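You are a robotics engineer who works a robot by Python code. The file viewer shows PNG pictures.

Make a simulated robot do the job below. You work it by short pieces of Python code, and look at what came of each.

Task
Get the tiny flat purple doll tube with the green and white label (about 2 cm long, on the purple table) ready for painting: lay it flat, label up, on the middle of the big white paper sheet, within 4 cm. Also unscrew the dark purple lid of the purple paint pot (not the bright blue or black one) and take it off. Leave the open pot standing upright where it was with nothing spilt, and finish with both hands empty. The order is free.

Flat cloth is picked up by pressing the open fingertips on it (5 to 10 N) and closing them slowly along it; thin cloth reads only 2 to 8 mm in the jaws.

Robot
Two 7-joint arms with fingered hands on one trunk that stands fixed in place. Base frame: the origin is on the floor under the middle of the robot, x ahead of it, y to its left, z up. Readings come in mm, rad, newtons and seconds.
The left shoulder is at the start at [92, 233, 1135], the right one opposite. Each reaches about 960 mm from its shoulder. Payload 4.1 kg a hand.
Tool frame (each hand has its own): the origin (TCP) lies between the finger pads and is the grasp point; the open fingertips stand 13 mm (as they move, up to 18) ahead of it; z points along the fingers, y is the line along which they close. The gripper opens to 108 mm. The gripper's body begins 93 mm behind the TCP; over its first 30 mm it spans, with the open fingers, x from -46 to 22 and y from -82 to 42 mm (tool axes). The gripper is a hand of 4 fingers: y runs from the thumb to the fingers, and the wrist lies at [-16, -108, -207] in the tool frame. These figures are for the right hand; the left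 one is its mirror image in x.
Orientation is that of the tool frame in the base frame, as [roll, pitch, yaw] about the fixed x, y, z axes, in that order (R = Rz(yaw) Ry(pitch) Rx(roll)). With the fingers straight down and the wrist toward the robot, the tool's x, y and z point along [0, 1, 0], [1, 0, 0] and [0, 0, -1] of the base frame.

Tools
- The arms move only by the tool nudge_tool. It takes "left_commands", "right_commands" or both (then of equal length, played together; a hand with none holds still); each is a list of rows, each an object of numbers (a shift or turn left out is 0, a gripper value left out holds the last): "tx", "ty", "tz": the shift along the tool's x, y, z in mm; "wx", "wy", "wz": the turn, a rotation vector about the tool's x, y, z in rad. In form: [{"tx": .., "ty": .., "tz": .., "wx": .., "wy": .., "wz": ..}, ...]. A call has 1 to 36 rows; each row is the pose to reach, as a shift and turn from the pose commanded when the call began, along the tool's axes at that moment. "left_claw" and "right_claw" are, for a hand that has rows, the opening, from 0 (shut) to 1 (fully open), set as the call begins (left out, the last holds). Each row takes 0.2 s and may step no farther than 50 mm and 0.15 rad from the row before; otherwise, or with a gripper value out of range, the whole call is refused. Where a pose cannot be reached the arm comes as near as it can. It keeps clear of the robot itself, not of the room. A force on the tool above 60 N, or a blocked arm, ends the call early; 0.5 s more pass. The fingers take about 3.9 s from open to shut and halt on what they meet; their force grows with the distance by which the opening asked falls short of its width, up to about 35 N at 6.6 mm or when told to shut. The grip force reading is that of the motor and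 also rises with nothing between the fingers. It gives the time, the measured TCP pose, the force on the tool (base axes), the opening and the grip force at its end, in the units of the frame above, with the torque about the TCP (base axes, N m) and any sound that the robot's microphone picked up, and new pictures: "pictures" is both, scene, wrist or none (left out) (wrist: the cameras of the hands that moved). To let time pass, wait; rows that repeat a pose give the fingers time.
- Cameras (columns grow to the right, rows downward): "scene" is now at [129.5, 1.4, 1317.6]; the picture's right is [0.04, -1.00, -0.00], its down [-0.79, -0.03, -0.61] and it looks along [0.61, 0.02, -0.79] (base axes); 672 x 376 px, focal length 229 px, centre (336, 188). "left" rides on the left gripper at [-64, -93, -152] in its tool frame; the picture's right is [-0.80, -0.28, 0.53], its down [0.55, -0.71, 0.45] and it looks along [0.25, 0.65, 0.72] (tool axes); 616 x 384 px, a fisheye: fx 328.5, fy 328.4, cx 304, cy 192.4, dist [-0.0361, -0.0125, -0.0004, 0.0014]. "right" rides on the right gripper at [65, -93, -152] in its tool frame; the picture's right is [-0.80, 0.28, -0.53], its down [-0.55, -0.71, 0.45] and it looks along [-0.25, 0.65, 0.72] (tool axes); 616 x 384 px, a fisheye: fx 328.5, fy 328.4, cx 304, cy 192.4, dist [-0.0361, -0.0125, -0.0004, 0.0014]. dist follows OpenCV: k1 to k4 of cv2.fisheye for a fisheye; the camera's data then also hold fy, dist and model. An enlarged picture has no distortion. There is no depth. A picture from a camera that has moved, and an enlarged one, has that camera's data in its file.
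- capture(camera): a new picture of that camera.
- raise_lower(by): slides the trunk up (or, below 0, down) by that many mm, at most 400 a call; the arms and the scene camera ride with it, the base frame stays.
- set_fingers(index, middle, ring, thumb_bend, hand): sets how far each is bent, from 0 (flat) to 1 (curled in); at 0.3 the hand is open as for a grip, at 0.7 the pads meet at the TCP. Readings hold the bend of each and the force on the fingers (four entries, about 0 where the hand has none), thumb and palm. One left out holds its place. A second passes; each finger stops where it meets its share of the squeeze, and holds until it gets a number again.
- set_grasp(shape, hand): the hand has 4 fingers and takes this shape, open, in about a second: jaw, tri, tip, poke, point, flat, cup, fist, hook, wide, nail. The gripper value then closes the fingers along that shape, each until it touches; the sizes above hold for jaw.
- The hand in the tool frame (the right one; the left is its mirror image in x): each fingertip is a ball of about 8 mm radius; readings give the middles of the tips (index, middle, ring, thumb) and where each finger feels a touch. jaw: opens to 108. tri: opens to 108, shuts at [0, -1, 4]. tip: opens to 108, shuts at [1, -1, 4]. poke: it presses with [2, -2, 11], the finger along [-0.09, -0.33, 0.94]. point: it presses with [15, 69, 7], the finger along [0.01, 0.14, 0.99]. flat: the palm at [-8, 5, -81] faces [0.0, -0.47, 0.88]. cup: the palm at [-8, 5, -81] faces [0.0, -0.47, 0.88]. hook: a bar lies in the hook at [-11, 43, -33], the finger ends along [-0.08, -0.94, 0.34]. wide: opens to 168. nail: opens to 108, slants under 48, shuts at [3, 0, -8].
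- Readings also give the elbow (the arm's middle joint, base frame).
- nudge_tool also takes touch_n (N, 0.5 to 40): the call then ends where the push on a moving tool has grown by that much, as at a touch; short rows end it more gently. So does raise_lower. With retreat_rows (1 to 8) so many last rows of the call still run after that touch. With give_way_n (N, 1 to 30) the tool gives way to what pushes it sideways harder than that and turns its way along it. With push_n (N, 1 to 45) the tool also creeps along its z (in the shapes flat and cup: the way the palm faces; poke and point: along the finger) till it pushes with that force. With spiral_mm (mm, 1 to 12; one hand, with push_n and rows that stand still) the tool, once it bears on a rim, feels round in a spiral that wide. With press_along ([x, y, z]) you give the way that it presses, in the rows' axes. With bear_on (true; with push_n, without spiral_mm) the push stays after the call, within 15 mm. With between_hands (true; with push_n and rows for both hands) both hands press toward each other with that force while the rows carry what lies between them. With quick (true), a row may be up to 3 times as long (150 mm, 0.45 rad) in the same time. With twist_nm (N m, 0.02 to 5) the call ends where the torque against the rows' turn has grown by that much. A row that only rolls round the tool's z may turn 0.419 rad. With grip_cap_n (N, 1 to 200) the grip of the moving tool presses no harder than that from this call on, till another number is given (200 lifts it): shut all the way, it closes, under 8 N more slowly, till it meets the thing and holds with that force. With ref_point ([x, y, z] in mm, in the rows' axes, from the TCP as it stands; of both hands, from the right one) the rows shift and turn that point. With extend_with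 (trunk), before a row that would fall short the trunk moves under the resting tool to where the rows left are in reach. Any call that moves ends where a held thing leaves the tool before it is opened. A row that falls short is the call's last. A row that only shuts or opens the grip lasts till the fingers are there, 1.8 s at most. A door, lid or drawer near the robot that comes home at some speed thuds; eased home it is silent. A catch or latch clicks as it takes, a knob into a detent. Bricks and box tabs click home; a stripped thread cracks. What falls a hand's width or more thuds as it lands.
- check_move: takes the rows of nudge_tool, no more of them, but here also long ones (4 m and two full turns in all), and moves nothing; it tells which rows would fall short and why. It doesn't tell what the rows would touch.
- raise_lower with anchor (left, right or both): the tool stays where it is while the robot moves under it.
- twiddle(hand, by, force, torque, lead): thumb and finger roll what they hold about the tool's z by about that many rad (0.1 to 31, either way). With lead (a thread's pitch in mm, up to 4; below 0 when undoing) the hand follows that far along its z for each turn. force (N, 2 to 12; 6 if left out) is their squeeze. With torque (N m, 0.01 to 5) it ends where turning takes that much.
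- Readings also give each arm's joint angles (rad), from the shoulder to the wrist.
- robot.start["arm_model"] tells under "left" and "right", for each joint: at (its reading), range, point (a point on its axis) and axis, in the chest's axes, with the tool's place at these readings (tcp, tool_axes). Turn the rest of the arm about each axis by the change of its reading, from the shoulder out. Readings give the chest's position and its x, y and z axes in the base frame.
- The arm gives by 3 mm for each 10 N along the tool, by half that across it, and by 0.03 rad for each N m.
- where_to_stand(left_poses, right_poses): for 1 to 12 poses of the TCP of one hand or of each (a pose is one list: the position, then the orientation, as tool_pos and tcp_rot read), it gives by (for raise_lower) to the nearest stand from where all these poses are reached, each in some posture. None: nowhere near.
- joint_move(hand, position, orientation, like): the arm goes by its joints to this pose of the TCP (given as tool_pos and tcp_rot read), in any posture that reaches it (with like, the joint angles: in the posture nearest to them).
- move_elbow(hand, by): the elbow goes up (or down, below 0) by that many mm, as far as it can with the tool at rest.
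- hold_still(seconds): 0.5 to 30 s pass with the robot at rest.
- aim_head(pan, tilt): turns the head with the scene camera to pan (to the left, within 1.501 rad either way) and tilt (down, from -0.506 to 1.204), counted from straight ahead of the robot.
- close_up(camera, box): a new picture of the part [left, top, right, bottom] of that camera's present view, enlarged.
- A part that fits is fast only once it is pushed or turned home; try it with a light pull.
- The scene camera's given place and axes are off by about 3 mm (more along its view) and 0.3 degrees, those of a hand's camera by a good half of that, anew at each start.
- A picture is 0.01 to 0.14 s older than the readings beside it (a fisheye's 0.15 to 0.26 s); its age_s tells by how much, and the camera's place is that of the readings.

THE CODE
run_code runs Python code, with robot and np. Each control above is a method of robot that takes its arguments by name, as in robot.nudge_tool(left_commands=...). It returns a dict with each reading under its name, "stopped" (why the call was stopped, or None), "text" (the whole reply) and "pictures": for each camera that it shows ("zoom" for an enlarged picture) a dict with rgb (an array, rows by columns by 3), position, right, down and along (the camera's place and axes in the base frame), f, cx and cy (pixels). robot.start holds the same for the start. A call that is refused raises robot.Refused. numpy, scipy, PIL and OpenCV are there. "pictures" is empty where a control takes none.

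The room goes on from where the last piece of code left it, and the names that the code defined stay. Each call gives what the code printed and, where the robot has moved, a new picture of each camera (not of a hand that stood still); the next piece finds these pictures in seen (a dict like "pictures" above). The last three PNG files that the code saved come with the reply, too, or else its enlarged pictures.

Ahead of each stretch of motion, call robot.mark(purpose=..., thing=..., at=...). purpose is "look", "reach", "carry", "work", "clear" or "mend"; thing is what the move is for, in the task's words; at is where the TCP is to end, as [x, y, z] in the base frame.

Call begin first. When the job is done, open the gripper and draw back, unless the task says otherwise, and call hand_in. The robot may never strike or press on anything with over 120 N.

Request:
begin()

```text
The code runs in /workdir/runs/start0.
t: 0.0
left_tool_pos: [668.6, 59.7, 1049.5]
left_tcp_rot: [-3.139, 0.0, 1.569]
left_contact_force: [-0.2, -0.2, -0.7]
left_torque: [0.01, 0.01, 0.04]
left_width: 107.6
left_gripper_force: 0.1
left_shape: jaw
left_bend: [0.3, 0.3, 0.3, 0.3]
left_finger forces: [0.0, 0.1, 0.1, 0.2, 0.0, 0.0]
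left_fingertips: [[-9.1, 61.0, 4.7], [10.5, 61.4, 3.7], [27.1, 62.6, 0.1], [6.9, -60.7, 2.2]]
left_joint angles: [1.557, 0.831, -1.175, 1.955, 1.105, -1.553, 1.44]
left_elbow: [436.4, 389.3, 1188.3]
right_tool_pos: [475.1, -478.1, 1001.0]
right_tcp_rot: [-3.14, -0.002, 1.571]
right_contact_force: [0.1, 0.6, 0.2]
right_torque: [0.0, -0.01, 0.01]
right_width: 107.7
right_gripper_force: 0.0
right_shape: jaw
right_bend: [0.3, 0.3, 0.3, 0.3]
right_finger forces: [0.0, 0.0, 0.0, 0.0, 0.1, 0.0]
right_fingertips: [[8.6, 60.7, 4.0], [-9.4, 61.3, 4.4], [-28.5, 61.5, -0.2], [-7.6, -60.8, 1.5]]
right_joint angles: [-0.002, 2.541, -0.658, 2.264, 0.555, 0.026, 1.728]
right_elbow: [92.5, -467.9, 1422.1]
trunk travel left (down, up): [-621.0, 319.0]
chest position: [3.2, -1.9, 1114.9]
chest axes: [[1.0, -0.0002, -0.0034], [0.0002, 1.0, 0.0011], [0.0034, -0.0011, 1.0]]
head pan, tilt: [0.038, 0.909]
at 0 s; pictures: scene, right, left
```

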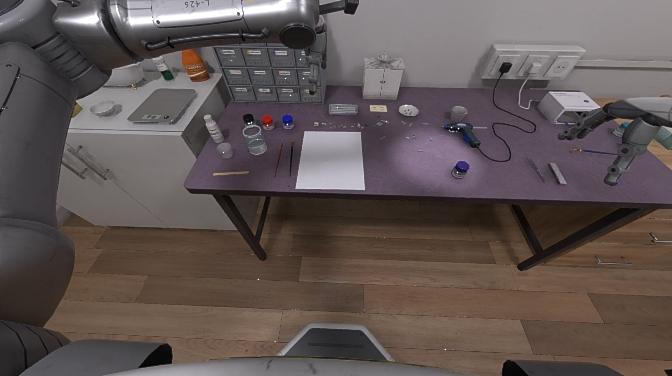

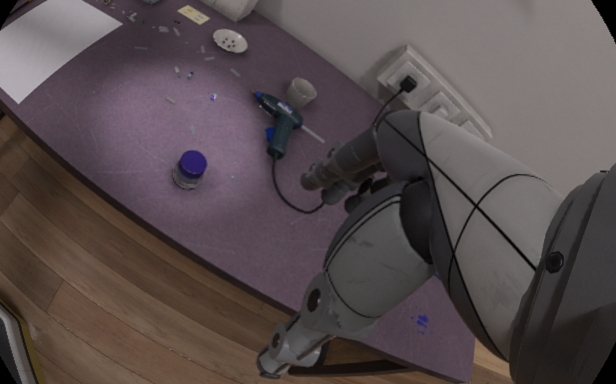

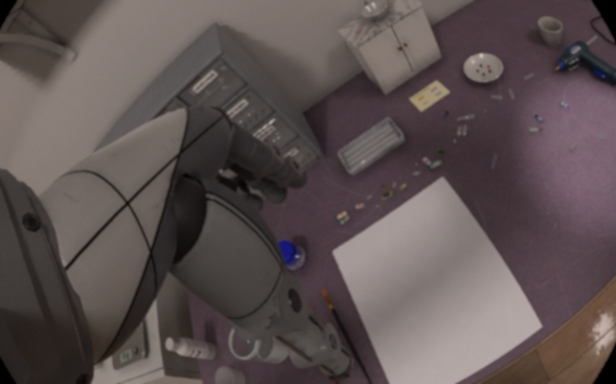

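```python
from PIL import Image
import cv2, json
print(robot.start.keys())
for k,v in robot.start['pictures'].items():
    print(k,{a:(b if a!='rgb' else b.shape) for a,b in v.items()})
print(robot.start['arm_model'])
z1=robot.close_up(camera='scene',box=[300,105,380,150])
z2=robot.close_up(camera='scene',box=[370,105,450,150])
z3=robot.close_up(camera='scene',box=[400,135,500,190])
for z in (z1,z2,z3):
    print({a:(b if a!='rgb' else b.shape) for a,b in z['pictures']['zoom'].items()})
```

```text
dict_keys(['stopped', 'text', 't', 'left_tool_pos', 'left_tcp_rot', 'left_contact_force', 'left_torque', 'left_width', 'left_gripper_force', 'left_shape', 'left_bend', 'left_finger forces', 'left_fingertips', 'left_joint angles', 'left_elbow', 'right_tool_pos', 'right_tcp_rot', 'right_contact_force', 'right_torque', 'right_width', 'right_gripper_force', 'right_shape', 'right_bend', 'right_finger forces', 'right_fingertips', 'right_joint angles', 'right_elbow', 'trunk travel left (down, up)', 'chest position', 'chest axes', 'head pan, tilt', 'pictures', 'arm_model'])
scene {'position': array([ 129.5,    1.4, 1317.6]), 'right': array([ 0.0385, -0.9993, -0.0013]), 'down': array([-0.7907, -0.0297, -0.6115]), 'along': array([ 0.611 ,  0.0246, -0.7912]), 'f': 228.7, 'cx': 336.0, 'cy': 188.0, 'age_s': 0.037, 'rgb': (376, 672, 3)}
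right {'position': array([ 381.8, -414.4, 1151. ]), 'right': array([ 0.2826, -0.7983,  0.5318]), 'down': array([-0.7067, -0.5482, -0.4472]), 'along': array([ 0.6486, -0.2495, -0.7191]), 'f': 328.5, 'cx': 304.0, 'cy': 192.4, 'fy': 328.4, 'dist': array([-0.0361, -0.0125, -0.0004,  0.0014]), 'model': 'fisheye', 'age_s': 0.252, 'rgb': (384, 616, 3)}
left {'position': array([ 577.1,   -5.2, 1201. ]), 'right': array([-0.2831, -0.798 , -0.532 ]), 'down': array([-0.7063,  0.5488, -0.4472]), 'along': array([ 0.6488,  0.2491, -0.719 ]), 'f': 328.5, 'cx': 304.0, 'cy': 192.4, 'fy': 328.4, 'dist': array([-0.0361, -0.0125, -0.0004,  0.0014]), 'model': 'fisheye', 'age_s': 0.164, 'rgb': (384, 616, 3)}
{'left': {'at': [1.55666, 0.83113, -1.1753, 1.95459, 1.10427, -1.55317, 1.43902], 'range': [[-1.15192, 2.96706], [-0.40143, 2.56563], [-2.56563, 2.56563], [0.03491, 2.51327], [-2.86234, 2.86234], [-2.00713, 2.00713], [-3.00197, 3.00197]], 'point': [[66.2, 166.9, 0.3], [87.8, 234.2, 20.8], [186.8, 290.2, 36.9], [432.7, 393.4, 78.6], [475.6, 292.7, 91.4], [552.9, 78.8, 145.6], [586.3, 78.8, 101.9]], 'axis': [[0.001, -0.9557, -0.2944], [0.0109, -0.2944, 0.9556], [-0.8617, -0.4876, -0.1404], [0.1853, -0.0449, -0.9817], [-0.1154, 0.9911, -0.0671], [-0.7882, -0.1325, -0.6009], [-0.6064, 0.001, 0.7952]], 'slides': [False, False, False, False, False, False, False], 'tcp': [662.3, 62.4, -60.7], 'tool_axes': [[-0.0004, 1.0, -0.0015], [1.0, 0.0004, 0.0057], [0.0057, -0.0015, -1.0]]}, 'right': {'at': [-0.00227, 2.54137, -0.65747, 2.26456, 0.55519, 0.02688, 1.72753], 'range': [[-1.15192, 2.96706], [-0.40143, 2.56563], [-2.56563, 2.56563], [0.03491, 2.51327], [-2.86234, 2.86234], [-2.00713, 2.00713], [-3.00197, 3.00197]], 'point': [[66.2, -164.4, 0.7], [66.1, -238.0, 0.8], [65.9, -302.8, 95.7], [90.5, -469.8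, 306.2], [170.9, -496.6, 235.6], [358.9, -492.7, 96.8], [392.3, -492.7, 53.1]], 'axis': [[-0.001, -0.955, 0.2966], [-1.0, 0.0007, -0.0013], [-0.0015, -0.5639, 0.8258], [0.6109, 0.6533, 0.4472], [0.6097, -0.0278, -0.7922], [0.7854, 0.1564, 0.599], [0.6066, -0.0013, -0.795]], 'slides': [False, False, False, False, False, False, False], 'tcp': [468.4, -476.8, -109.5], 'tool_axes': [[0.0006, 1.0, -0.0012], [1.0, -0.0006, 0.006], [0.006, -0.0012, -1.0]]}}
{'position': array([ 129.5,    1.4, 1317.6]), 'right': array([ 0.0385, -0.9993, -0.0013]), 'down': array([-0.7907, -0.0297, -0.6115]), 'along': array([ 0.611 ,  0.0246, -0.7912]), 'f': 1911.1, 'cx': 302.6, 'cy': 693.5, 'age_s': 0.037, 'rgb': (376, 672, 3)}
{'position': array([ 129.5,    1.4, 1317.6]), 'right': array([ 0.0385, -0.9993, -0.0013]), 'down': array([-0.7907, -0.0297, -0.6115]), 'along': array([ 0.611 ,  0.0246, -0.7912]), 'f': 1911.1, 'cx': -282.3, 'cy': 693.5, 'age_s': 0.037, 'rgb': (376, 672, 3)}
{'position': array([ 129.5,    1.4, 1317.6]), 'right': array([ 0.0385, -0.9993, -0.0013]), 'down': array([-0.7907, -0.0297, -0.6115]), 'along': array([ 0.611 ,  0.0246, -0.7912]), 'f': 1537.0, 'cx': -430.1, 'cy': 359.4, 'age_s': 0.037, 'rgb': (376, 672, 3)}
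at 0 s; pictures: 002_zoom.png, 003_zoom.png, 004_zoom.png
```

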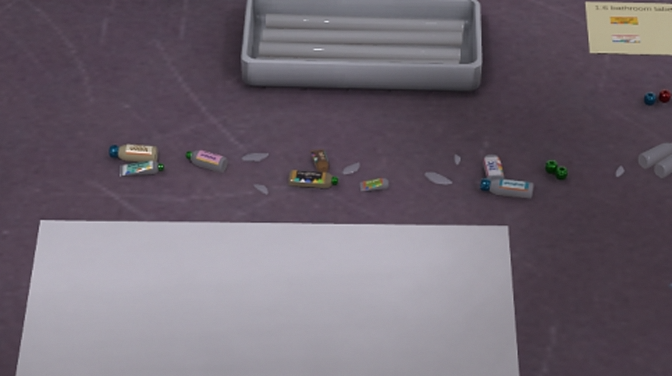

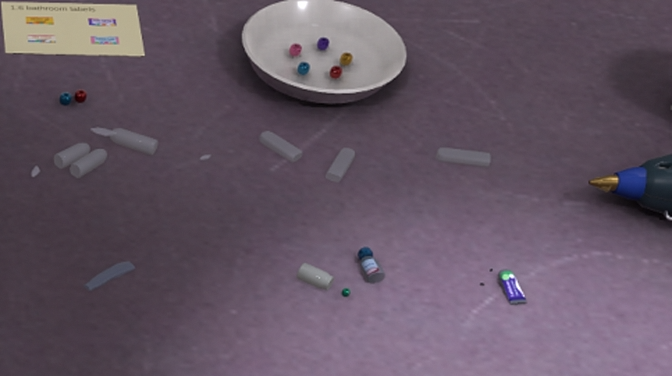

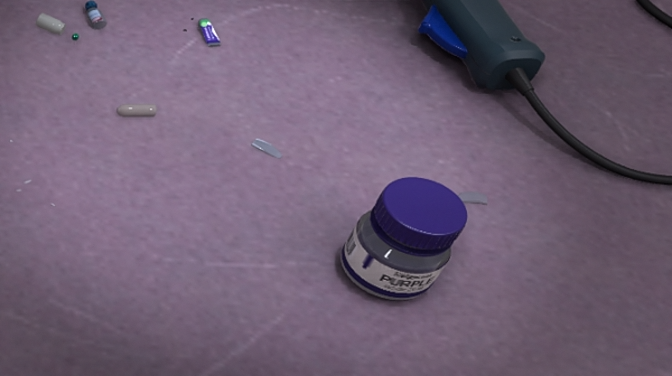

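```python
def zoom(cam,box):
    return robot.close_up(camera=cam,box=box)['pictures']['zoom']
def ray(p,u,v):
    if p.get('model')=='fisheye':
        K=np.array([[p['f'],0,p['cx']],[0,p['fy'],p['cy']],[0,0,1]])
        xy=cv2.fisheye.undistortPoints(np.array([[[u,v]]],float),K,np.array(p['dist'],float))[0,0]
    else:
        xy=[(u-p['cx'])/p['f'],(v-p['cy'])/p.get('fy',p['f'])]
    d=p['right']*xy[0]+p['down']*xy[1]+p['along']
    return np.array(p['position']),d/np.linalg.norm(d)
def tri(*rays):
    A=np.zeros((3,3));b=np.zeros(3)
    for o,d in rays:
        M=np.eye(3)-np.outer(d,d);A+=M;b+=M@o
    x=np.linalg.solve(A,b)
    return x,[float(np.linalg.norm(np.cross(x-o,d))) for o,d in rays]
def onz(p,u,v,z):
    o,d=ray(p,u,v);return o+d*(z-o[2])/d[2]
def proj(p,X):
    X=np.atleast_2d(np.array(X,float))-p['position']
    c=np.stack([X@p['right'],X@p['down'],X@p['along']],1)
    if p.get('model')=='fisheye':
        K=np.array([[p['f'],0,p['cx']],[0,p['fy'],p['cy']],[0,0,1]])
        return cv2.fisheye.distortPoints((c[:,:2]/c[:,2:])[None],K,np.array(p['dist'],float))[0]
    return np.stack([c[:,0]/c[:,2]*p['f']+p['cx'],c[:,1]/c[:,2]*p.get('fy',p['f'])+p['cy']],1)
np.set_printoptions(precision=3,suppress=True,linewidth=150)
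ts=zoom('scene',[415,130,447,148])
tr=zoom('right',[183,78,243,116])
tl=zoom('left',[535,85,595,123])
for z in (ts,tr,tl): print({a:(b if a!='rgb' else b.shape) for a,b in z.items()})
```

```text
{'position': array([ 129.5,    1.4, 1317.6]), 'right': array([ 0.038, -0.999, -0.001]), 'down': array([-0.791, -0.03 , -0.612]), 'along': array([ 0.611,  0.025, -0.791]), 'f': 3659.5, 'cx': -1184.0, 'cy': 972.0, 'age_s': 0.037, 'rgb': (376, 672, 3)}
{'position': array([ 381.8, -414.4, 1151. ]), 'right': array([ 0.283, -0.798,  0.532]), 'down': array([-0.707, -0.548, -0.447]), 'along': array([ 0.649, -0.249, -0.719]), 'f': 2297.9, 'cx': 997.7, 'cy': 1028.0, 'age_s': 0.252, 'rgb': (616, 616, 3)}
{'position': array([ 577.1,   -5.2, 1201. ]), 'right': array([-0.283, -0.798, -0.532]), 'down': array([-0.706,  0.549, -0.447]), 'along': array([ 0.649,  0.249, -0.719]), 'f': 1154.7, 'cx': -1035.6, 'cy': 768.3, 'age_s': 0.164, 'rgb': (616, 616, 3)}
at 0 s; pictures: 005_zoom.png, 006_zoom.png, 007_zoom.png
```

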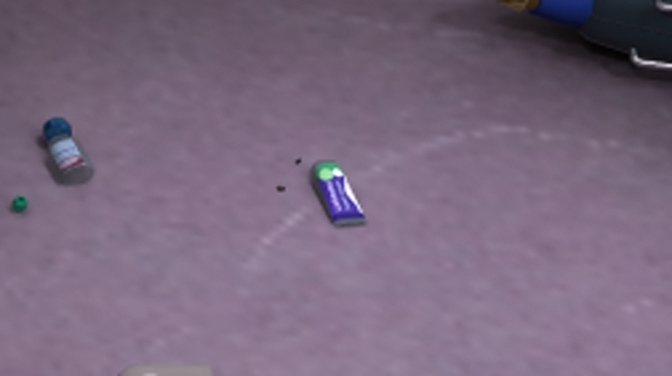

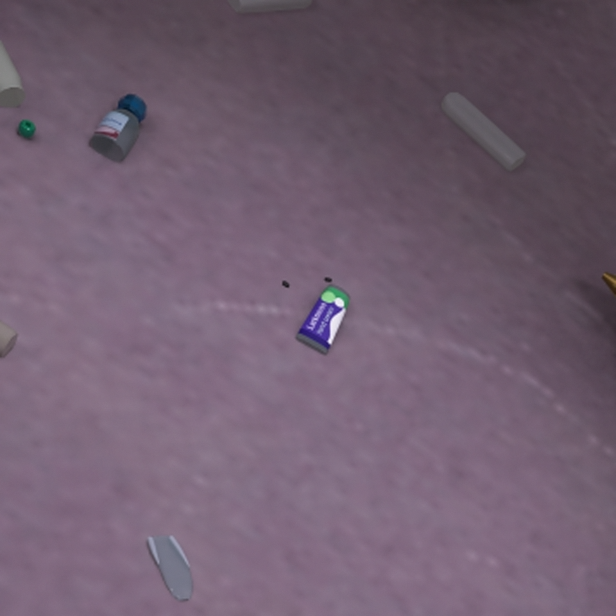

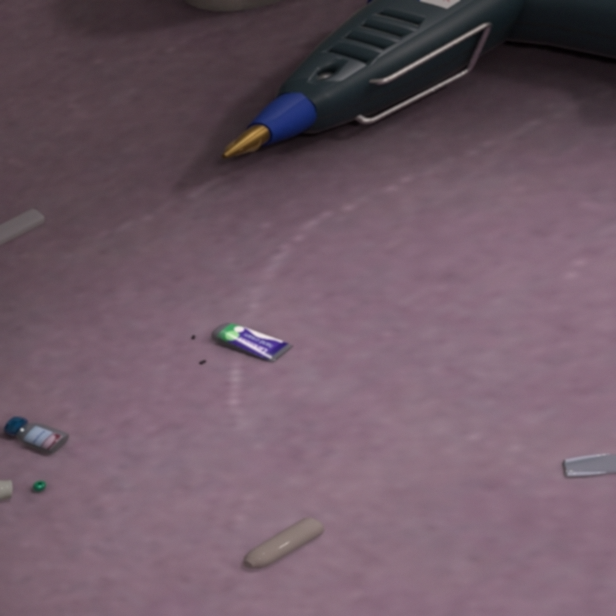

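```python
ps=zoom('scene',[436,156,484,183])
pr=zoom('right',[145,142,235,198])
pp=zoom('scene',[270,124,396,195])
for z in (ps,pr,pp): print({a:(b if a!='rgb' else b.shape) for a,b in z.items()})
```

```text
{'position': array([ 129.5,    1.4, 1317.6]), 'right': array([ 0.038, -0.999, -0.001]), 'down': array([-0.791, -0.03 , -0.612]), 'along': array([ 0.611,  0.025, -0.791]), 'f': 3185.1, 'cx': -1390.8, 'cy': 445.6, 'age_s': 0.037, 'rgb': (376, 672, 3)}
{'position': array([ 381.8, -414.4, 1151. ]), 'right': array([ 0.283, -0.798,  0.532]), 'down': array([-0.707, -0.548, -0.447]), 'along': array([ 0.649, -0.249, -0.719]), 'f': 1904.4, 'cx': 1022.5, 'cy': 452.1, 'age_s': 0.252, 'rgb': (616, 616, 3)}
{'position': array([ 129.5,    1.4, 1317.6]), 'right': array([ 0.038, -0.999, -0.001]), 'down': array([-0.791, -0.03 , -0.612]), 'along': array([ 0.611,  0.025, -0.791]), 'f': 1211.2, 'cx': 351.9, 'cy': 338.9, 'age_s': 0.037, 'rgb': (376, 672, 3)}
at 0 s; pictures: 008_zoom.png, 009_zoom.png, 010_zoom.png
```

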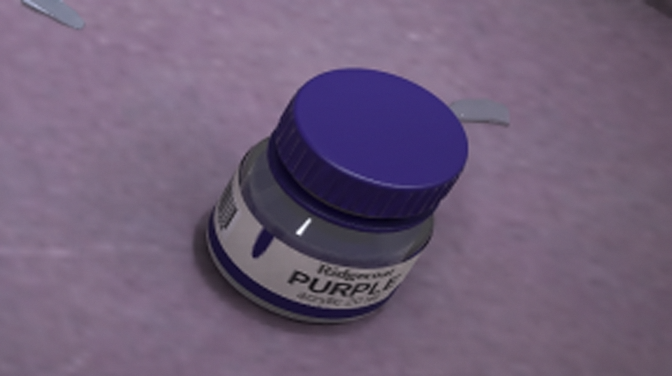

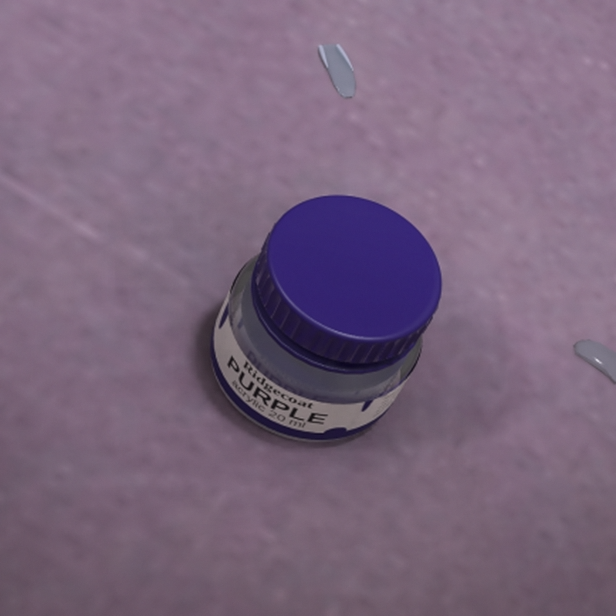

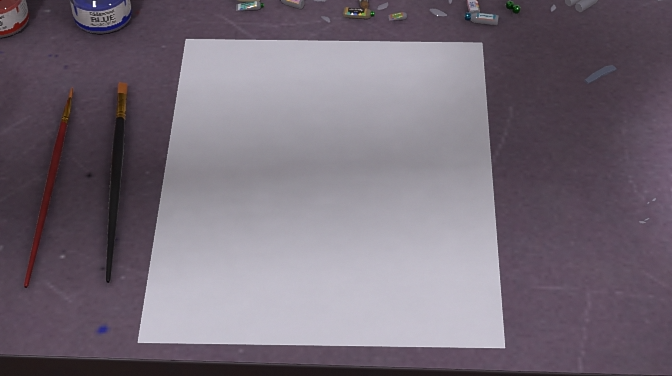

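```python
print('dot1',tri(ray(ts,298,161),ray(tr,328,279.5),ray(tl,193,337.5)))
print('dot2',tri(ray(ts,281,188.5),ray(tr,285.5,284),ray(tl,202.5,362)))
print('bead',tri(ray(ts,19.5,204),ray(tr,26,129),ray(tl,39.5,486)))
print('green',tri(ray(ts,326,173.5),ray(tr,328.5,296.5),ray(tl,231.5,335.5)))
print('white',tri(ray(ts,337,172.5),ray(tr,339,302),ray(tl,239,329)))
print('cornerL',tri(ray(ts,335,226),ray(tr,297,340),ray(tl,273,361)))
print('cornerR',tri(ray(ts,366,223),ray(tr,326,353),ray(tl,291,346)))
print('lid top',tri(ray(ps,379,129),ray(pr,353,267)))
S0=robot.start['pictures']
print('paper',tri(ray(pp,482.5,43),ray(S0['left'],443,177),ray(S0['right'],123,24)))
print('paper',tri(ray(pp,505,348),ray(S0['left'],543,326),ray(S0['right'],18,103)))
print('paper',tri(ray(pp,185.5,39),ray(S0['left'],333,251)))
```

```text
dot1 (array([ 821.669, -324.759,  751.076]), [3.4978564836296986, 1.8430272110329085, 3.439131532914504])
dot2 (array([ 811.685, -318.702,  751.118]), [3.464220947471535, 1.8271675947649602, 3.5035980778134985])
bead (array([ 802.678, -256.361,  751.789]), [3.6644466723677165, 1.9085914746113979, 3.6306560141830877])
green (array([ 812.888, -328.231,  754.749]), [3.4634221473766744, 1.8154668474605853, 3.3494757865709706])
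white (array([ 813.266, -330.856,  754.971]), [3.513293199592951, 1.824802517593799, 3.4959994088567887])
cornerL (array([ 798.907, -328.871,  750.915]), [3.736690555518426, 2.0122464261935566, 3.6464109359803456])
cornerR (array([ 800.103, -335.747,  751.332]), [3.3543867796383813, 1.6655026246234204, 3.353565815352973])
lid top (array([ 640.98 , -378.88 ,  790.529]), [0.7936599833635494, 0.7936599833634467])
paper (array([844.525, -69.527, 748.454]), [3.856895030132909, 3.698110522129692, 1.6996021912651198])
paper (array([564.393, -75.605, 750.312]), [4.321318891883016, 4.261138275645667, 0.45580627301717713])
paper (array([845.181, 148.523, 744.611]), [4.38219958454099, 4.382199584540901])
at 0 s; pictures: none, as the robot has not moved
```

```python
a=zoom('scene',[500,85,672,195])
b=zoom('scene',[220,0,420,112])
c=zoom('scene',[180,70,520,220])
```

```text
at 0 s; pictures: 011_zoom.png, 012_zoom.png, 013_zoom.png
```

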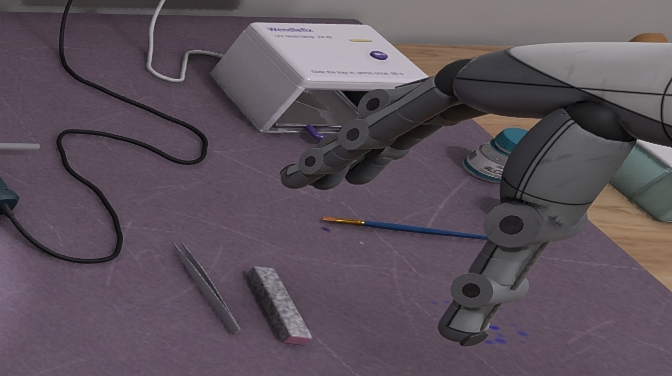

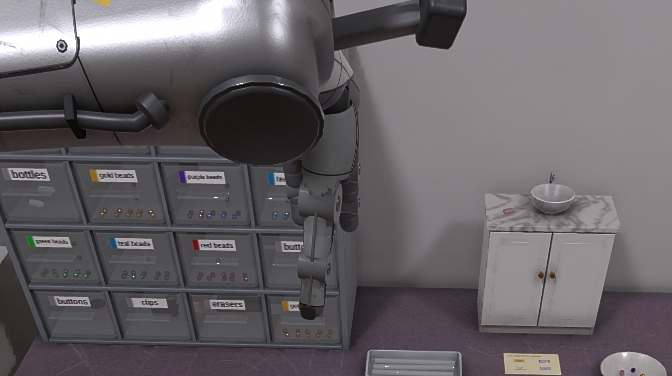

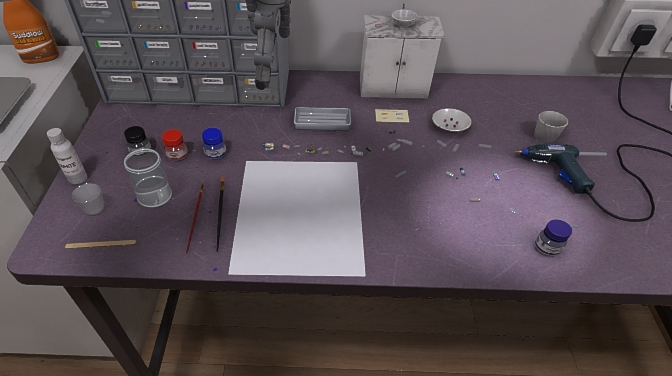

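```python
from scipy.optimize import least_squares
from scipy.spatial.transform import Rotation as Rot
def circ(c,r,z,n=90):
    t=np.linspace(0,2*np.pi,n);return np.stack([c[0]+r*np.cos(t),c[1]+r*np.sin(t),np.full(n,z)],1)
def draw(p,curves,name,scale=2,crop=None,pts=()):
    im=cv2.resize(p['rgb'],None,fx=scale,fy=scale,interpolation=cv2.INTER_CUBIC).copy()
    cols=[(255,255,0),(0,255,0),(255,0,0),(0,255,255),(255,128,0),(255,255,255)]
    for i,c in enumerate(curves):
        q=(proj(p,c)+0.5)*scale-0.5
        for u,v in q: cv2.circle(im,(int(round(u)),int(round(v))),1,cols[i%6],-1)
    for i,c in enumerate(pts):
        u,v=(proj(p,c)[0]+0.5)*scale-0.5
        cv2.drawMarker(im,(int(round(u)),int(round(v))),cols[i%6],cv2.MARKER_CROSS,12,1)
    if crop: im=im[crop[1]*scale:crop[3]*scale,crop[0]*scale:crop[2]*scale]
    Image.fromarray(im).save(name)
c=[641,-378.9]
cv=[circ(c,19,790.5),circ(c,19.5,779),circ(c,23,770),circ(c,23,752)]
draw(ps,cv,'a.png',3,[180,50,500,350]);draw(pr,cv,'b.png',3,[180,170,480,470])
```

```text
at 0 s; pictures: a.png, b.png
```

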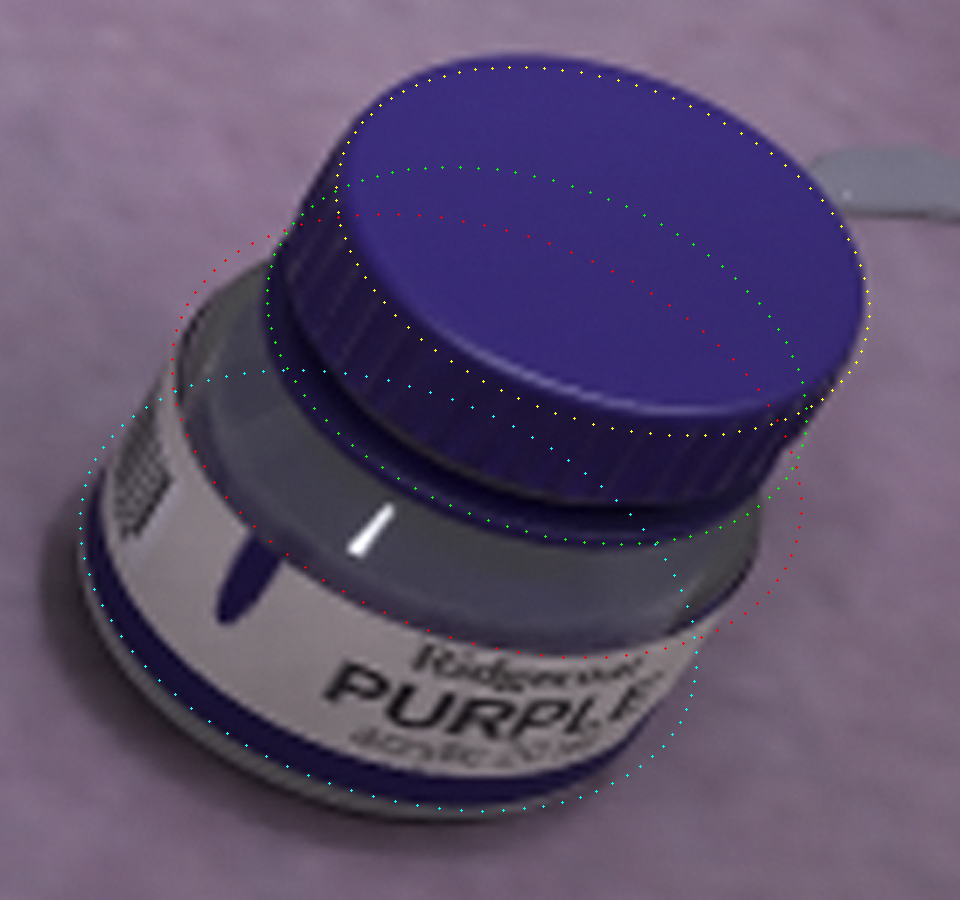

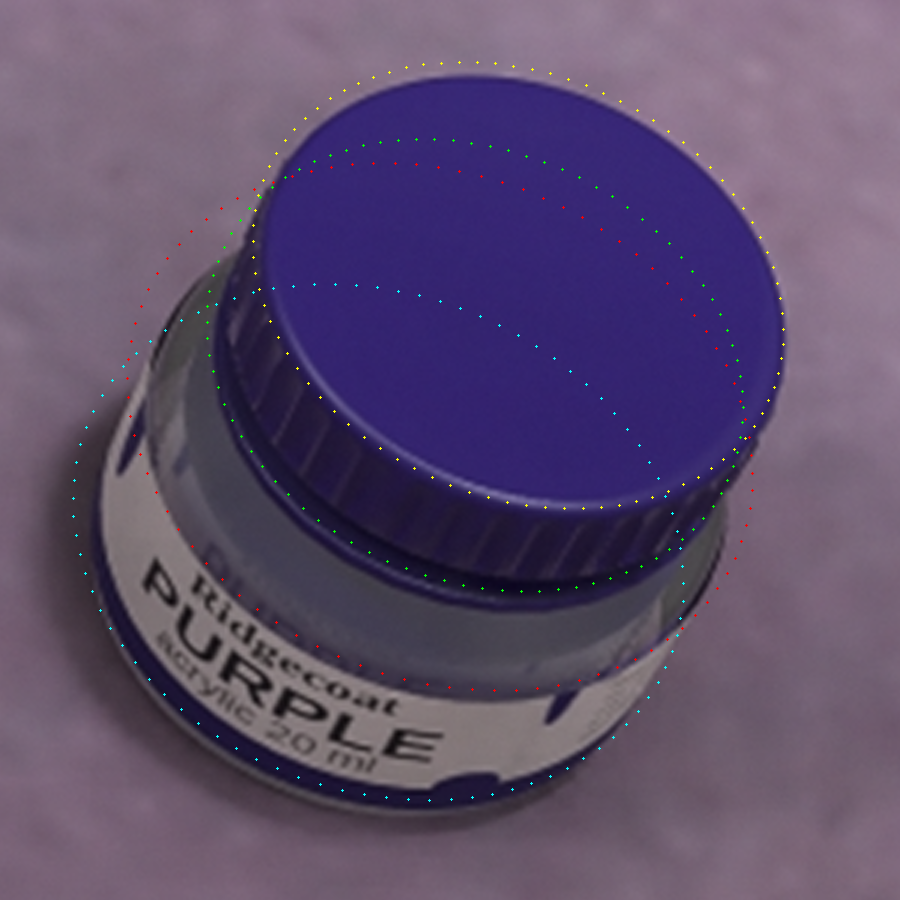

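```python
def un(pts,crop,s=3): return [((u+0.5)/s-0.5+crop[0],(v+0.5)/s-0.5+crop[1]) for u,v in pts]
A={'top':un([(520,53),(430,67),(360,130),(660,82),(790,165),(864,285),(830,370),(700,418),(560,395),(430,325),(348,215)],(180,50)),
   'lb':un([(288,280),(330,370),(420,445),(520,490),(640,505),(740,485)],(180,50)),
   'lt':un([(178,375),(205,455),(280,548),(400,620),(540,655),(660,645),(745,580)],(180,50)),
   'lab':un([(86,530),(120,620),(200,710),(320,780),(450,806),(560,785)],(180,50))}
B={'top':un([(470,76),(350,108),(275,190),(620,115),(740,215),(784,340),(745,440),(590,510),(450,485),(330,400),(266,280)],(180,170)),
   'lb':un([(230,310),(270,420),(380,525),(520,578),(640,560)],(180,170)),
   'lt':un([(146,410),(175,520),(270,635),(390,692),(490,700),(620,665),(715,570)],(180,170)),
   'lab':un([(90,530),(120,640),(220,755),(340,805),(430,810),(540,780)],(180,170))}
def res(x):
    out=[]
    for p,D,c in ((ps,A,x[0:2]),(pr,B,x[2:4])):
        for k,(r,z) in dict(top=(x[4],x[5]),lb=(x[10],x[6]),lt=(x[7],x[8]),lab=(x[7],752.5)).items():
            for u,v in D[k]:
                out.append(np.linalg.norm(onz(p,u,v,z)[:2]-c)-r)
    out.append((x[10]-x[4]-0.1)*5)
    return out
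s=least_squares(res,[641,-379,641,-379,18,790,780,22,768,0,18]);print(s.x,np.std(s.fun))
for nm,uv in dict(a=(185.5,39),b=(482.5,43),c=(505,348),d=(138,343)).items(): print(nm,onz(pp,*uv,750))

AM=robot.start['arm_model']
def Rrpy(r): return Rot.from_euler('xyz',r).as_matrix()
def fk(h,q,chest=None,axes=None):
    m=AM[h]
    chest=np.array(robot.start['chest position'] if chest is None else chest,float)
    C=np.array(robot.start['chest axes'] if axes is None else axes).T
    R=np.eye(3);t=np.zeros(3);P=[]
    for i in range(7):
        a=np.array(m['axis'][i]);a=a/np.linalg.norm(a);p=np.array(m['point'][i])
        P.append(chest+C@(R@p+t))
        Ri=Rot.from_rotvec(a*(q[i]-m['at'][i])).as_matrix()
        t=R@(p-Ri@p)+t;R=R@Ri
    return chest+C@(R@np.array(m['tcp'])+t), C@R@np.array(m['tool_axes']).T, np.array(P)
for h in ('left','right'):
    print(fk(h,robot.start[h+'_joint angles']),robot.start[h+'_tool_pos'])
```

```text
[ 639.615 -377.444  638.533 -379.925   18.412  793.434  783.788   21.453  770.247    0.      18.502] 0.30076143875582173
a [840.757 151.588 750.   ]
b [844.204 -65.706 750.   ]
c [564.44  -71.292 750.   ]
d [560.027 145.245 750.   ]
(array([ 665.06 ,   60.078, 1052.195]), array([[-0.   ,  1.   ,  0.002],
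       [ 1.   ,  0.   , -0.001],
       [-0.001,  0.002, -1.   ]]), array([[  69.434,  164.986, 1115.159],
       [  91.118,  232.257, 1135.666],
       [ 190.192,  288.198, 1151.519],
       [ 436.264,  391.248, 1192.576],
       [ 479.114,  290.499, 1205.158],
       [ 556.417,   76.483, 1258.896],
       [ 589.657,   76.479, 1215.074]])) [668.6, 59.7, 1049.5]
(array([ 471.237, -479.191, 1003.323]), array([[ 0.002,  1.   ,  0.003],
       [ 1.   , -0.002, -0.001],
       [-0.001,  0.003, -1.   ]]), array([[  69.37 , -166.314, 1115.194],
       [  69.261, -239.914, 1115.213],
       [  69.351, -304.854, 1210.019],
       [  94.582, -472.177, 1420.189],
       [ 174.744, -498.962, 1349.311],
       [ 362.319, -495.045, 1209.936],
       [ 395.59 , -495.071, 1166.137]])) [475.1, -478.1, 1001.0]
at 0 s; pictures: none, as the robot has not moved
```

```python
from scipy.spatial.transform import Slerp
st=robot.start
CMD={h:(np.array(st[h+'_tool_pos'],float),Rrpy(st[h+'_tcp_rot'])) for h in ('left','right')}
def Rdown(psi):
    psi=np.radians(psi);y=np.array([np.cos(psi),np.sin(psi),0]);z=np.array([0,0,-1.]);return np.stack([np.cross(y,z),y,z],1)
def Rside(az,th,roll=0):
    az,th=np.radians([az,th]);d=np.array([np.cos(az),np.sin(az),0])
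    z=d*np.cos(th)+np.array([0,0,-np.sin(th)]);y=np.array([-np.sin(az),np.cos(az),0])
    R=np.stack([np.cross(y,z),y,z],1)
    return Rot.from_rotvec(d*np.radians(roll)).as_matrix()@R
def row(h,p,R):
    p0,R0=CMD[h];t=R0.T@(np.array(p,float)-p0);w=Rot.from_matrix(R0.T@R).as_rotvec()
    return dict(zip(['tx','ty','tz','wx','wy','wz'],[float(v) for v in (*t,*w)]))
def rpy(R): return Rot.from_matrix(R).as_euler('xyz')
POT=np.array([639.,-379.])
for az in (-75,-60,-45):
  for th in (35,45):
    r=robot.check_move(left_commands=[row('left',[*POT,765],Rside(az,th))],right_commands=[row('right',[*POT,793],Rdown(az))])
    print(az,th,r['text'])
print(r.keys())
```

```text
-75 35 right hand would fall short: row 1 (row 1: the arm would meet the other arm; short by 51.0 mm and 0.244 rad; another posture of the arm reaches the last pose; with extend_with the robot looks for a place from which the rows are in reach)
left fingertips at the last pose, as now bent (base frame): [[702.0, -370.0, 771.0], [699.0, -360.0, 755.0], [696.0, -346.0, 743.0], [581.0, -391.0, 758.0]]
right fingertips at the last pose, as now bent (base frame): [[663.0, -436.0, 790.0], [645.0, -442.0, 790.0], [627.0, -447.0, 794.0], [616.0, -322.0, 792.0]]
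-75 45 every row is in reach
left fingertips at the last pose, as now bent (base frame): [[702.0, -371.0, 769.0], [698.0, -358.0, 756.0], [695.0, -343.0, 746.0], [581.0, -390.0, 759.0]]
right fingertips at the last pose, as now bent (base frame): [[663.0, -436.0, 790.0], [645.0, -442.0, 790.0], [627.0, -447.0, 794.0], [616.0, -322.0, 792.0]]
-60 35 left hand would fall short: row 1 (row 1: the arm would meet the robot's body; short by 6.0 mm and 0.017 rad; the last pose is in reach with the trunk moved by -50.0 mm; with extend_with the robot looks for a place from which the rows are in reach)
right hand would fall short: row 1 (row 1: the arm would meet the other arm; short by 51.0 mm and 0.175 rad; another posture of the arm reaches the last pose; with extend_with the robot looks for a place from which the rows are in reach)
left fingertips at the last pose, as now bent (base frame): [[697.0, -354.0, 771.0], [692.0, -345.0, 755.0], [686.0, -333.0, 743.0], [586.0, -406.0, 758.0]]
right fingertips at the last pose, as now bent (base frame): [[677.0, -428.0, 790.0], [661.0, -438.0, 790.0], [645.0, -447.0, 794.0], [602.0, -330.0, 792.0]]
-60 45 left hand would fall short: row 1 (row 1: the arm would meet the robot's body; short by 18.0 mm and 0.035 rad; the last pose is in reach with the trunk moved by -100.0 mm; with extend_with the robot looks for a place from which the rows are in reach)
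right hand would fall short: row 1 (row 1: the arm would meet the other arm; short by 60.0 mm and 0.227 rad; another posture of the arm reaches the last pose; with extend_with the robot looks for a place from which the rows are in reach)
left fingertips at the last pose, as now bent (base frame): [[698.0, -355.0, 769.0], [691.0, -344.0, 756.0], [684.0, -330.0, 746.0], [586.0, -405.0, 759.0]]
right fingertips at the last pose, as now bent (base frame): [[677.0, -428.0, 790.0], [661.0, -438.0, 790.0], [645.0, -447.0, 794.0], [602.0, -330.0, 792.0]]
-45 35 left hand would fall short: row 1 (row 1: the arm would meet the robot's body; short by 47.0 mm and 0.105 rad; no clear posture reaches the last pose from here; it does with the tool turned by [-0.209, 0.209, -0.436] rad about the base axes; with extend_with the robot looks for a place from which the rows are in reach)
right hand would fall short: row 1 (row 1: the arm would meet the other arm; short by 50.0 mm and 0.14 rad; another posture of the arm reaches the last pose; with extend_with the robot looks for a place from which the rows are in reach)
left fingertips at the last pose, as now bent (base frame): [[689.0, -341.0, 771.0], [682.0, -333.0, 755.0], [673.0, -323.0, 743.0], [596.0, -419.0, 758.0]]
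right fingertips at the last pose, as now bent (base frame): [[688.0, -416.0, 790.0], [675.0, -430.0, 790.0], [662.0, -443.0, 794.0], [590.0, -341.0, 792.0]]
-45 45 left hand would fall short: row 1 (row 1: the arm would meet the other arm; short by 98.0 mm and 0.192 rad; no clear posture reaches the last pose from here; with extend_with the robot looks for a place from which the rows are in reach)
right hand would fall short: row 1 (row 1: joint 1, 2 at its end (1 is at the shoulder); short by 64.0 mm and 0.175 rad; another posture of the arm reaches the last pose; with extend_with the robot looks for a place from which the rows are in reach)
left fingertips at the last pose, as now bent (base frame): [[690.0, -341.0, 769.0], [680.0, -332.0, 756.0], [670.0, -320.0, 746.0], [595.0, -419.0, 759.0]]
right fingertips at the last pose, as now bent (base frame): [[688.0, -416.0, 790.0], [675.0, -430.0, 790.0], [662.0, -443.0, 794.0], [590.0, -341.0, 792.0]]
dict_keys(['stopped', 'text', 'left hand would fall short', 'right hand would fall short', 'left fingertips at the last pose, as now bent (base frame)', 'right fingertips at the last pose, as now bent (base frame)', 'pictures'])
at 0 s; pictures: scene
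```

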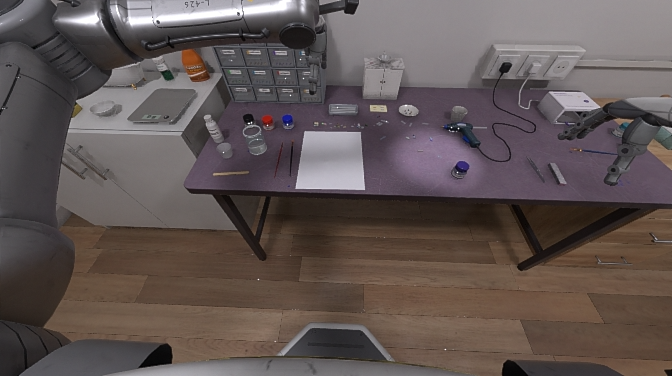

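```python
robot.mark(purpose='reach',thing='purple paint pot',at=[639,-379,765])
r=robot.set_grasp(shape='tip',hand='left');print(r['text'])
a=zoom('scene',[250,20,400,104])
```

```text
t: 0.9
left_tool_pos: [668.6, 59.8, 1049.7]
left_tcp_rot: [-3.139, -0.002, 1.569]
left_contact_force: [0.3, 0.0, -0.7]
left_torque: [0.0, 0.01, 0.01]
left_width: 102.0
left_gripper_force: 0.0
left_shape: tip
left_bend: [0.3, 0.9, 0.93, 0.31]
left_finger forces: [0.0, 0.0, 0.0, 0.0, 0.0, 0.0]
left_fingertips: [[-0.7, 61.3, 3.2], [9.5, -4.1, -46.1], [26.7, -7.3, -57.1], [6.9, -60.7, 2.2]]
left_joint angles: [1.557, 0.831, -1.176, 1.953, 1.105, -1.553, 1.438]
left_elbow: [436.4, 389.3, 1188.3]
right_tool_pos: [475.4, -478.0, 1000.8]
right_tcp_rot: [-3.14, -0.002, 1.571]
right_contact_force: [-0.8, 0.7, 0.0]
right_torque: [0.0, 0.03, 0.0]
right_width: 107.7
right_gripper_force: 0.0
right_shape: jaw
right_bend: [0.3, 0.3, 0.3, 0.3]
right_finger forces: [0.0, 0.0, 0.0, 0.1, 0.0, 0.0]
right_fingertips: [[8.6, 60.7, 4.0], [-9.4, 61.3, 4.4], [-28.5, 61.5, -0.2], [-7.6, -60.8, 1.5]]
right_joint angles: [-0.005, 2.541, -0.656, 2.264, 0.557, 0.028, 1.728]
right_elbow: [97.2, -472.8, 1418.5]
trunk travel left (down, up): [-621.0, 319.0]
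chest position: [3.2, -1.9, 1114.9]
chest axes: [[1.0, 0.0, -0.0034], [0.0, 1.0, 0.0011], [0.0034, -0.0011, 1.0]]
head pan, tilt: [0.038, 0.909]
at 1 s; pictures: scene, left, 022_zoom.png
```

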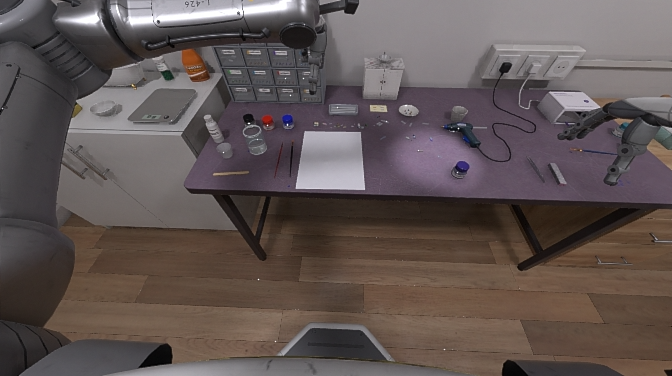

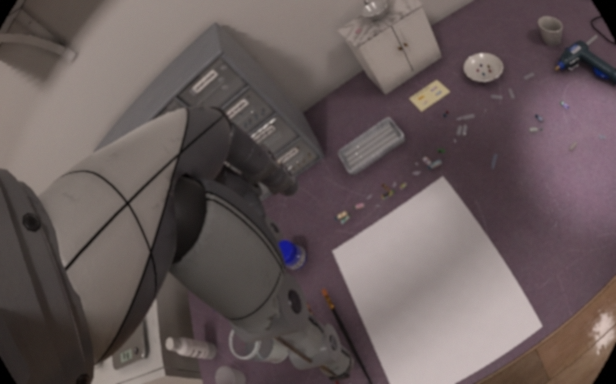

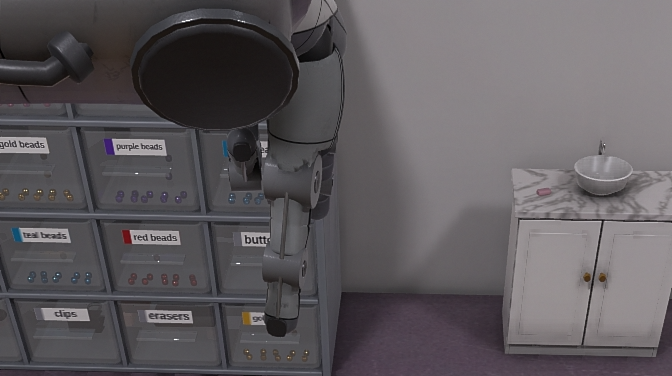

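```python
robot.mark(purpose='reach',thing='dark purple lid of the purple paint pot',at=[639,-379,793])
r=robot.set_grasp(shape='tip',hand='right');last=r
print(r['right_fingertips'],r['right_width'],r['right_tool_pos'],r['left_tool_pos'])
def short(r):
    return {k[0]:r[k] for k in r if 'would fall' in k}
for az in (-90,-82,-75,-68):
  for th in (42,):
    RL=Rside(az,th);pl=np.array([*POT,763.])-RL@[1,0,4]
    for p0 in (-140,-120,-100):
        psis=list(range(p0,1,10))
        L=[row('left',pl-60*RL[:,2],RL),row('left',pl,RL)]+[row('left',pl,RL)]*len(psis)
        Rr=[row('right',[*POT,860],Rdown(p0))]*2+[row('right',[*POT,793],Rdown(p)) for p in psis]
        r=robot.check_move(left_commands=L,right_commands=Rr)
        print(az,th,p0,short(r))
```

```text
[[0.9, 60.7, 3.5], [-10.1, -3.5, -45.8], [-26.7, -7.3, -57.9], [-7.6, -60.8, 1.5]] 100.2 [475.4, -478.0, 1000.8] [668.7, 59.8, 1049.6]
-90 42 -140 {}
-90 42 -120 {}
-90 42 -100 {}
-82 42 -140 {}
-82 42 -120 {'r': 'row 10 (row 10: the arm would meet the other arm; short by 0.0 mm and 0.157 rad; another posture of the arm reaches the last pose; with extend_with the robot looks for a place from which the rows are in reach)'}
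-82 42 -100 {'r': 'row 8, 9, 10, 11, 12, 13 (row 8: the arm would meet the other arm; short by 0.0 mm and 0.157 rad; another posture of the arm reaches the last pose; with extend_with the robot looks for a place from which the rows are in reach)'}
-75 42 -140 {}
-75 42 -120 {'r': 'row 11, 12, 13, 14, 15 (row 11: the arm would meet the other arm; short by 0.0 mm and 0.175 rad; another posture of the arm reaches the last pose; with extend_with the robot looks for a place from which the rows are in reach)'}
-75 42 -100 {'r': 'row 9, 10, 11, 12, 13 (row 9: the arm would meet the other arm; short by 1.0 mm and 0.175 rad; another posture of the arm reaches the last pose; with extend_with the robot looks for a place from which the rows are in reach)'}
-68 42 -140 {'r': 'row 14 (row 14: the arm would meet the other arm; short by 1.0 mm and 0.175 rad; another posture of the arm reaches the last pose; with extend_with the robot looks for a place from which the rows are in reach)'}
-68 42 -120 {'r': 'row 12, 13, 14, 15 (row 12: the arm would meet the other arm; short by 0.0 mm and 0.209 rad; another posture of the arm reaches the last pose; with extend_with the robot looks for a place from which the rows are in reach)'}
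-68 42 -100 {'r': 'row 10, 11, 12, 13 (row 10: the arm would meet the other arm; short by 0.0 mm and 0.209 rad; another posture of the arm reaches the last pose; with extend_with the robot looks for a place from which the rows are in reach)'}
at 2 s; pictures: scene, right
```

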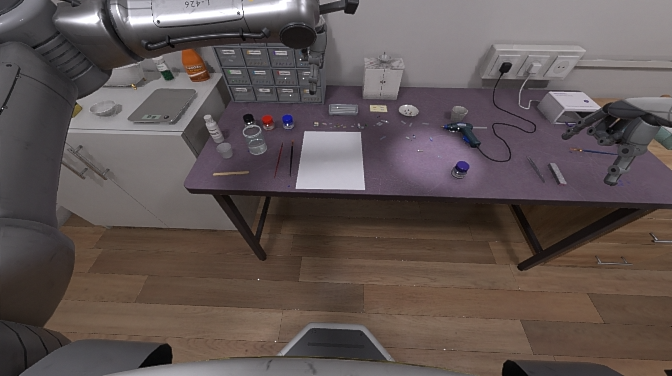

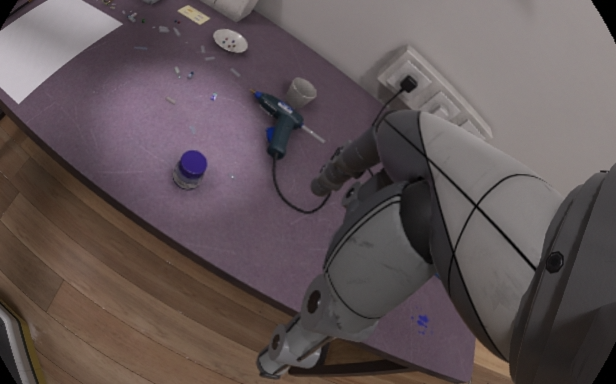

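```python
hs=zoom('scene',[510,95,672,190])
hr=zoom('right',[220,100,520,384])
hl=zoom('scene',[250,0,420,104])
for z in (hs,hr,hl): print({a:(b if a!='rgb' else b.shape) for a,b in z.items()})
def T(h,r,pts):
    return np.array(r[h+'_tool_pos'])+np.atleast_2d(pts)@Rrpy(r[h+'_tcp_rot']).T
draw(hs,[],'a.png',2,None,T('right',last,last['right_fingertips']))
draw(hr,[],'b.png',2,None,T('right',last,last['right_fingertips']))
draw(hl,[],'c.png',2,None,T('left',last,last['left_fingertips']+[[-64,-93,-152],[16,-108,-207]]))
```

```text
{'position': array([ 129.5,    1.4, 1317.6]), 'right': array([ 0.039, -0.999, -0.001]), 'down': array([-0.791, -0.03 , -0.612]), 'along': array([ 0.611,  0.025, -0.791]), 'f': 905.2, 'cx': -657.9, 'cy': 368.1, 'age_s': 0.027, 'rgb': (376, 672, 3)}
{'position': array([ 382.2, -414.5, 1150.9]), 'right': array([ 0.283, -0.799,  0.531]), 'down': array([-0.707, -0.548, -0.447]), 'along': array([ 0.648, -0.249, -0.72 ]), 'f': 483.4, 'cx': 146.7, 'cy': 185.1, 'age_s': 0.249, 'rgb': (616, 616, 3)}
{'position': array([ 129.5,    1.4, 1317.6]), 'right': array([ 0.039, -0.999, -0.001]), 'down': array([-0.791, -0.03 , -0.612]), 'along': array([ 0.611,  0.025, -0.791]), 'f': 826.9, 'cx': 339.6, 'cy': 679.7, 'age_s': 0.017, 'rgb': (376, 672, 3)}
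at 4 s; pictures: a.png, b.png, c.png
```

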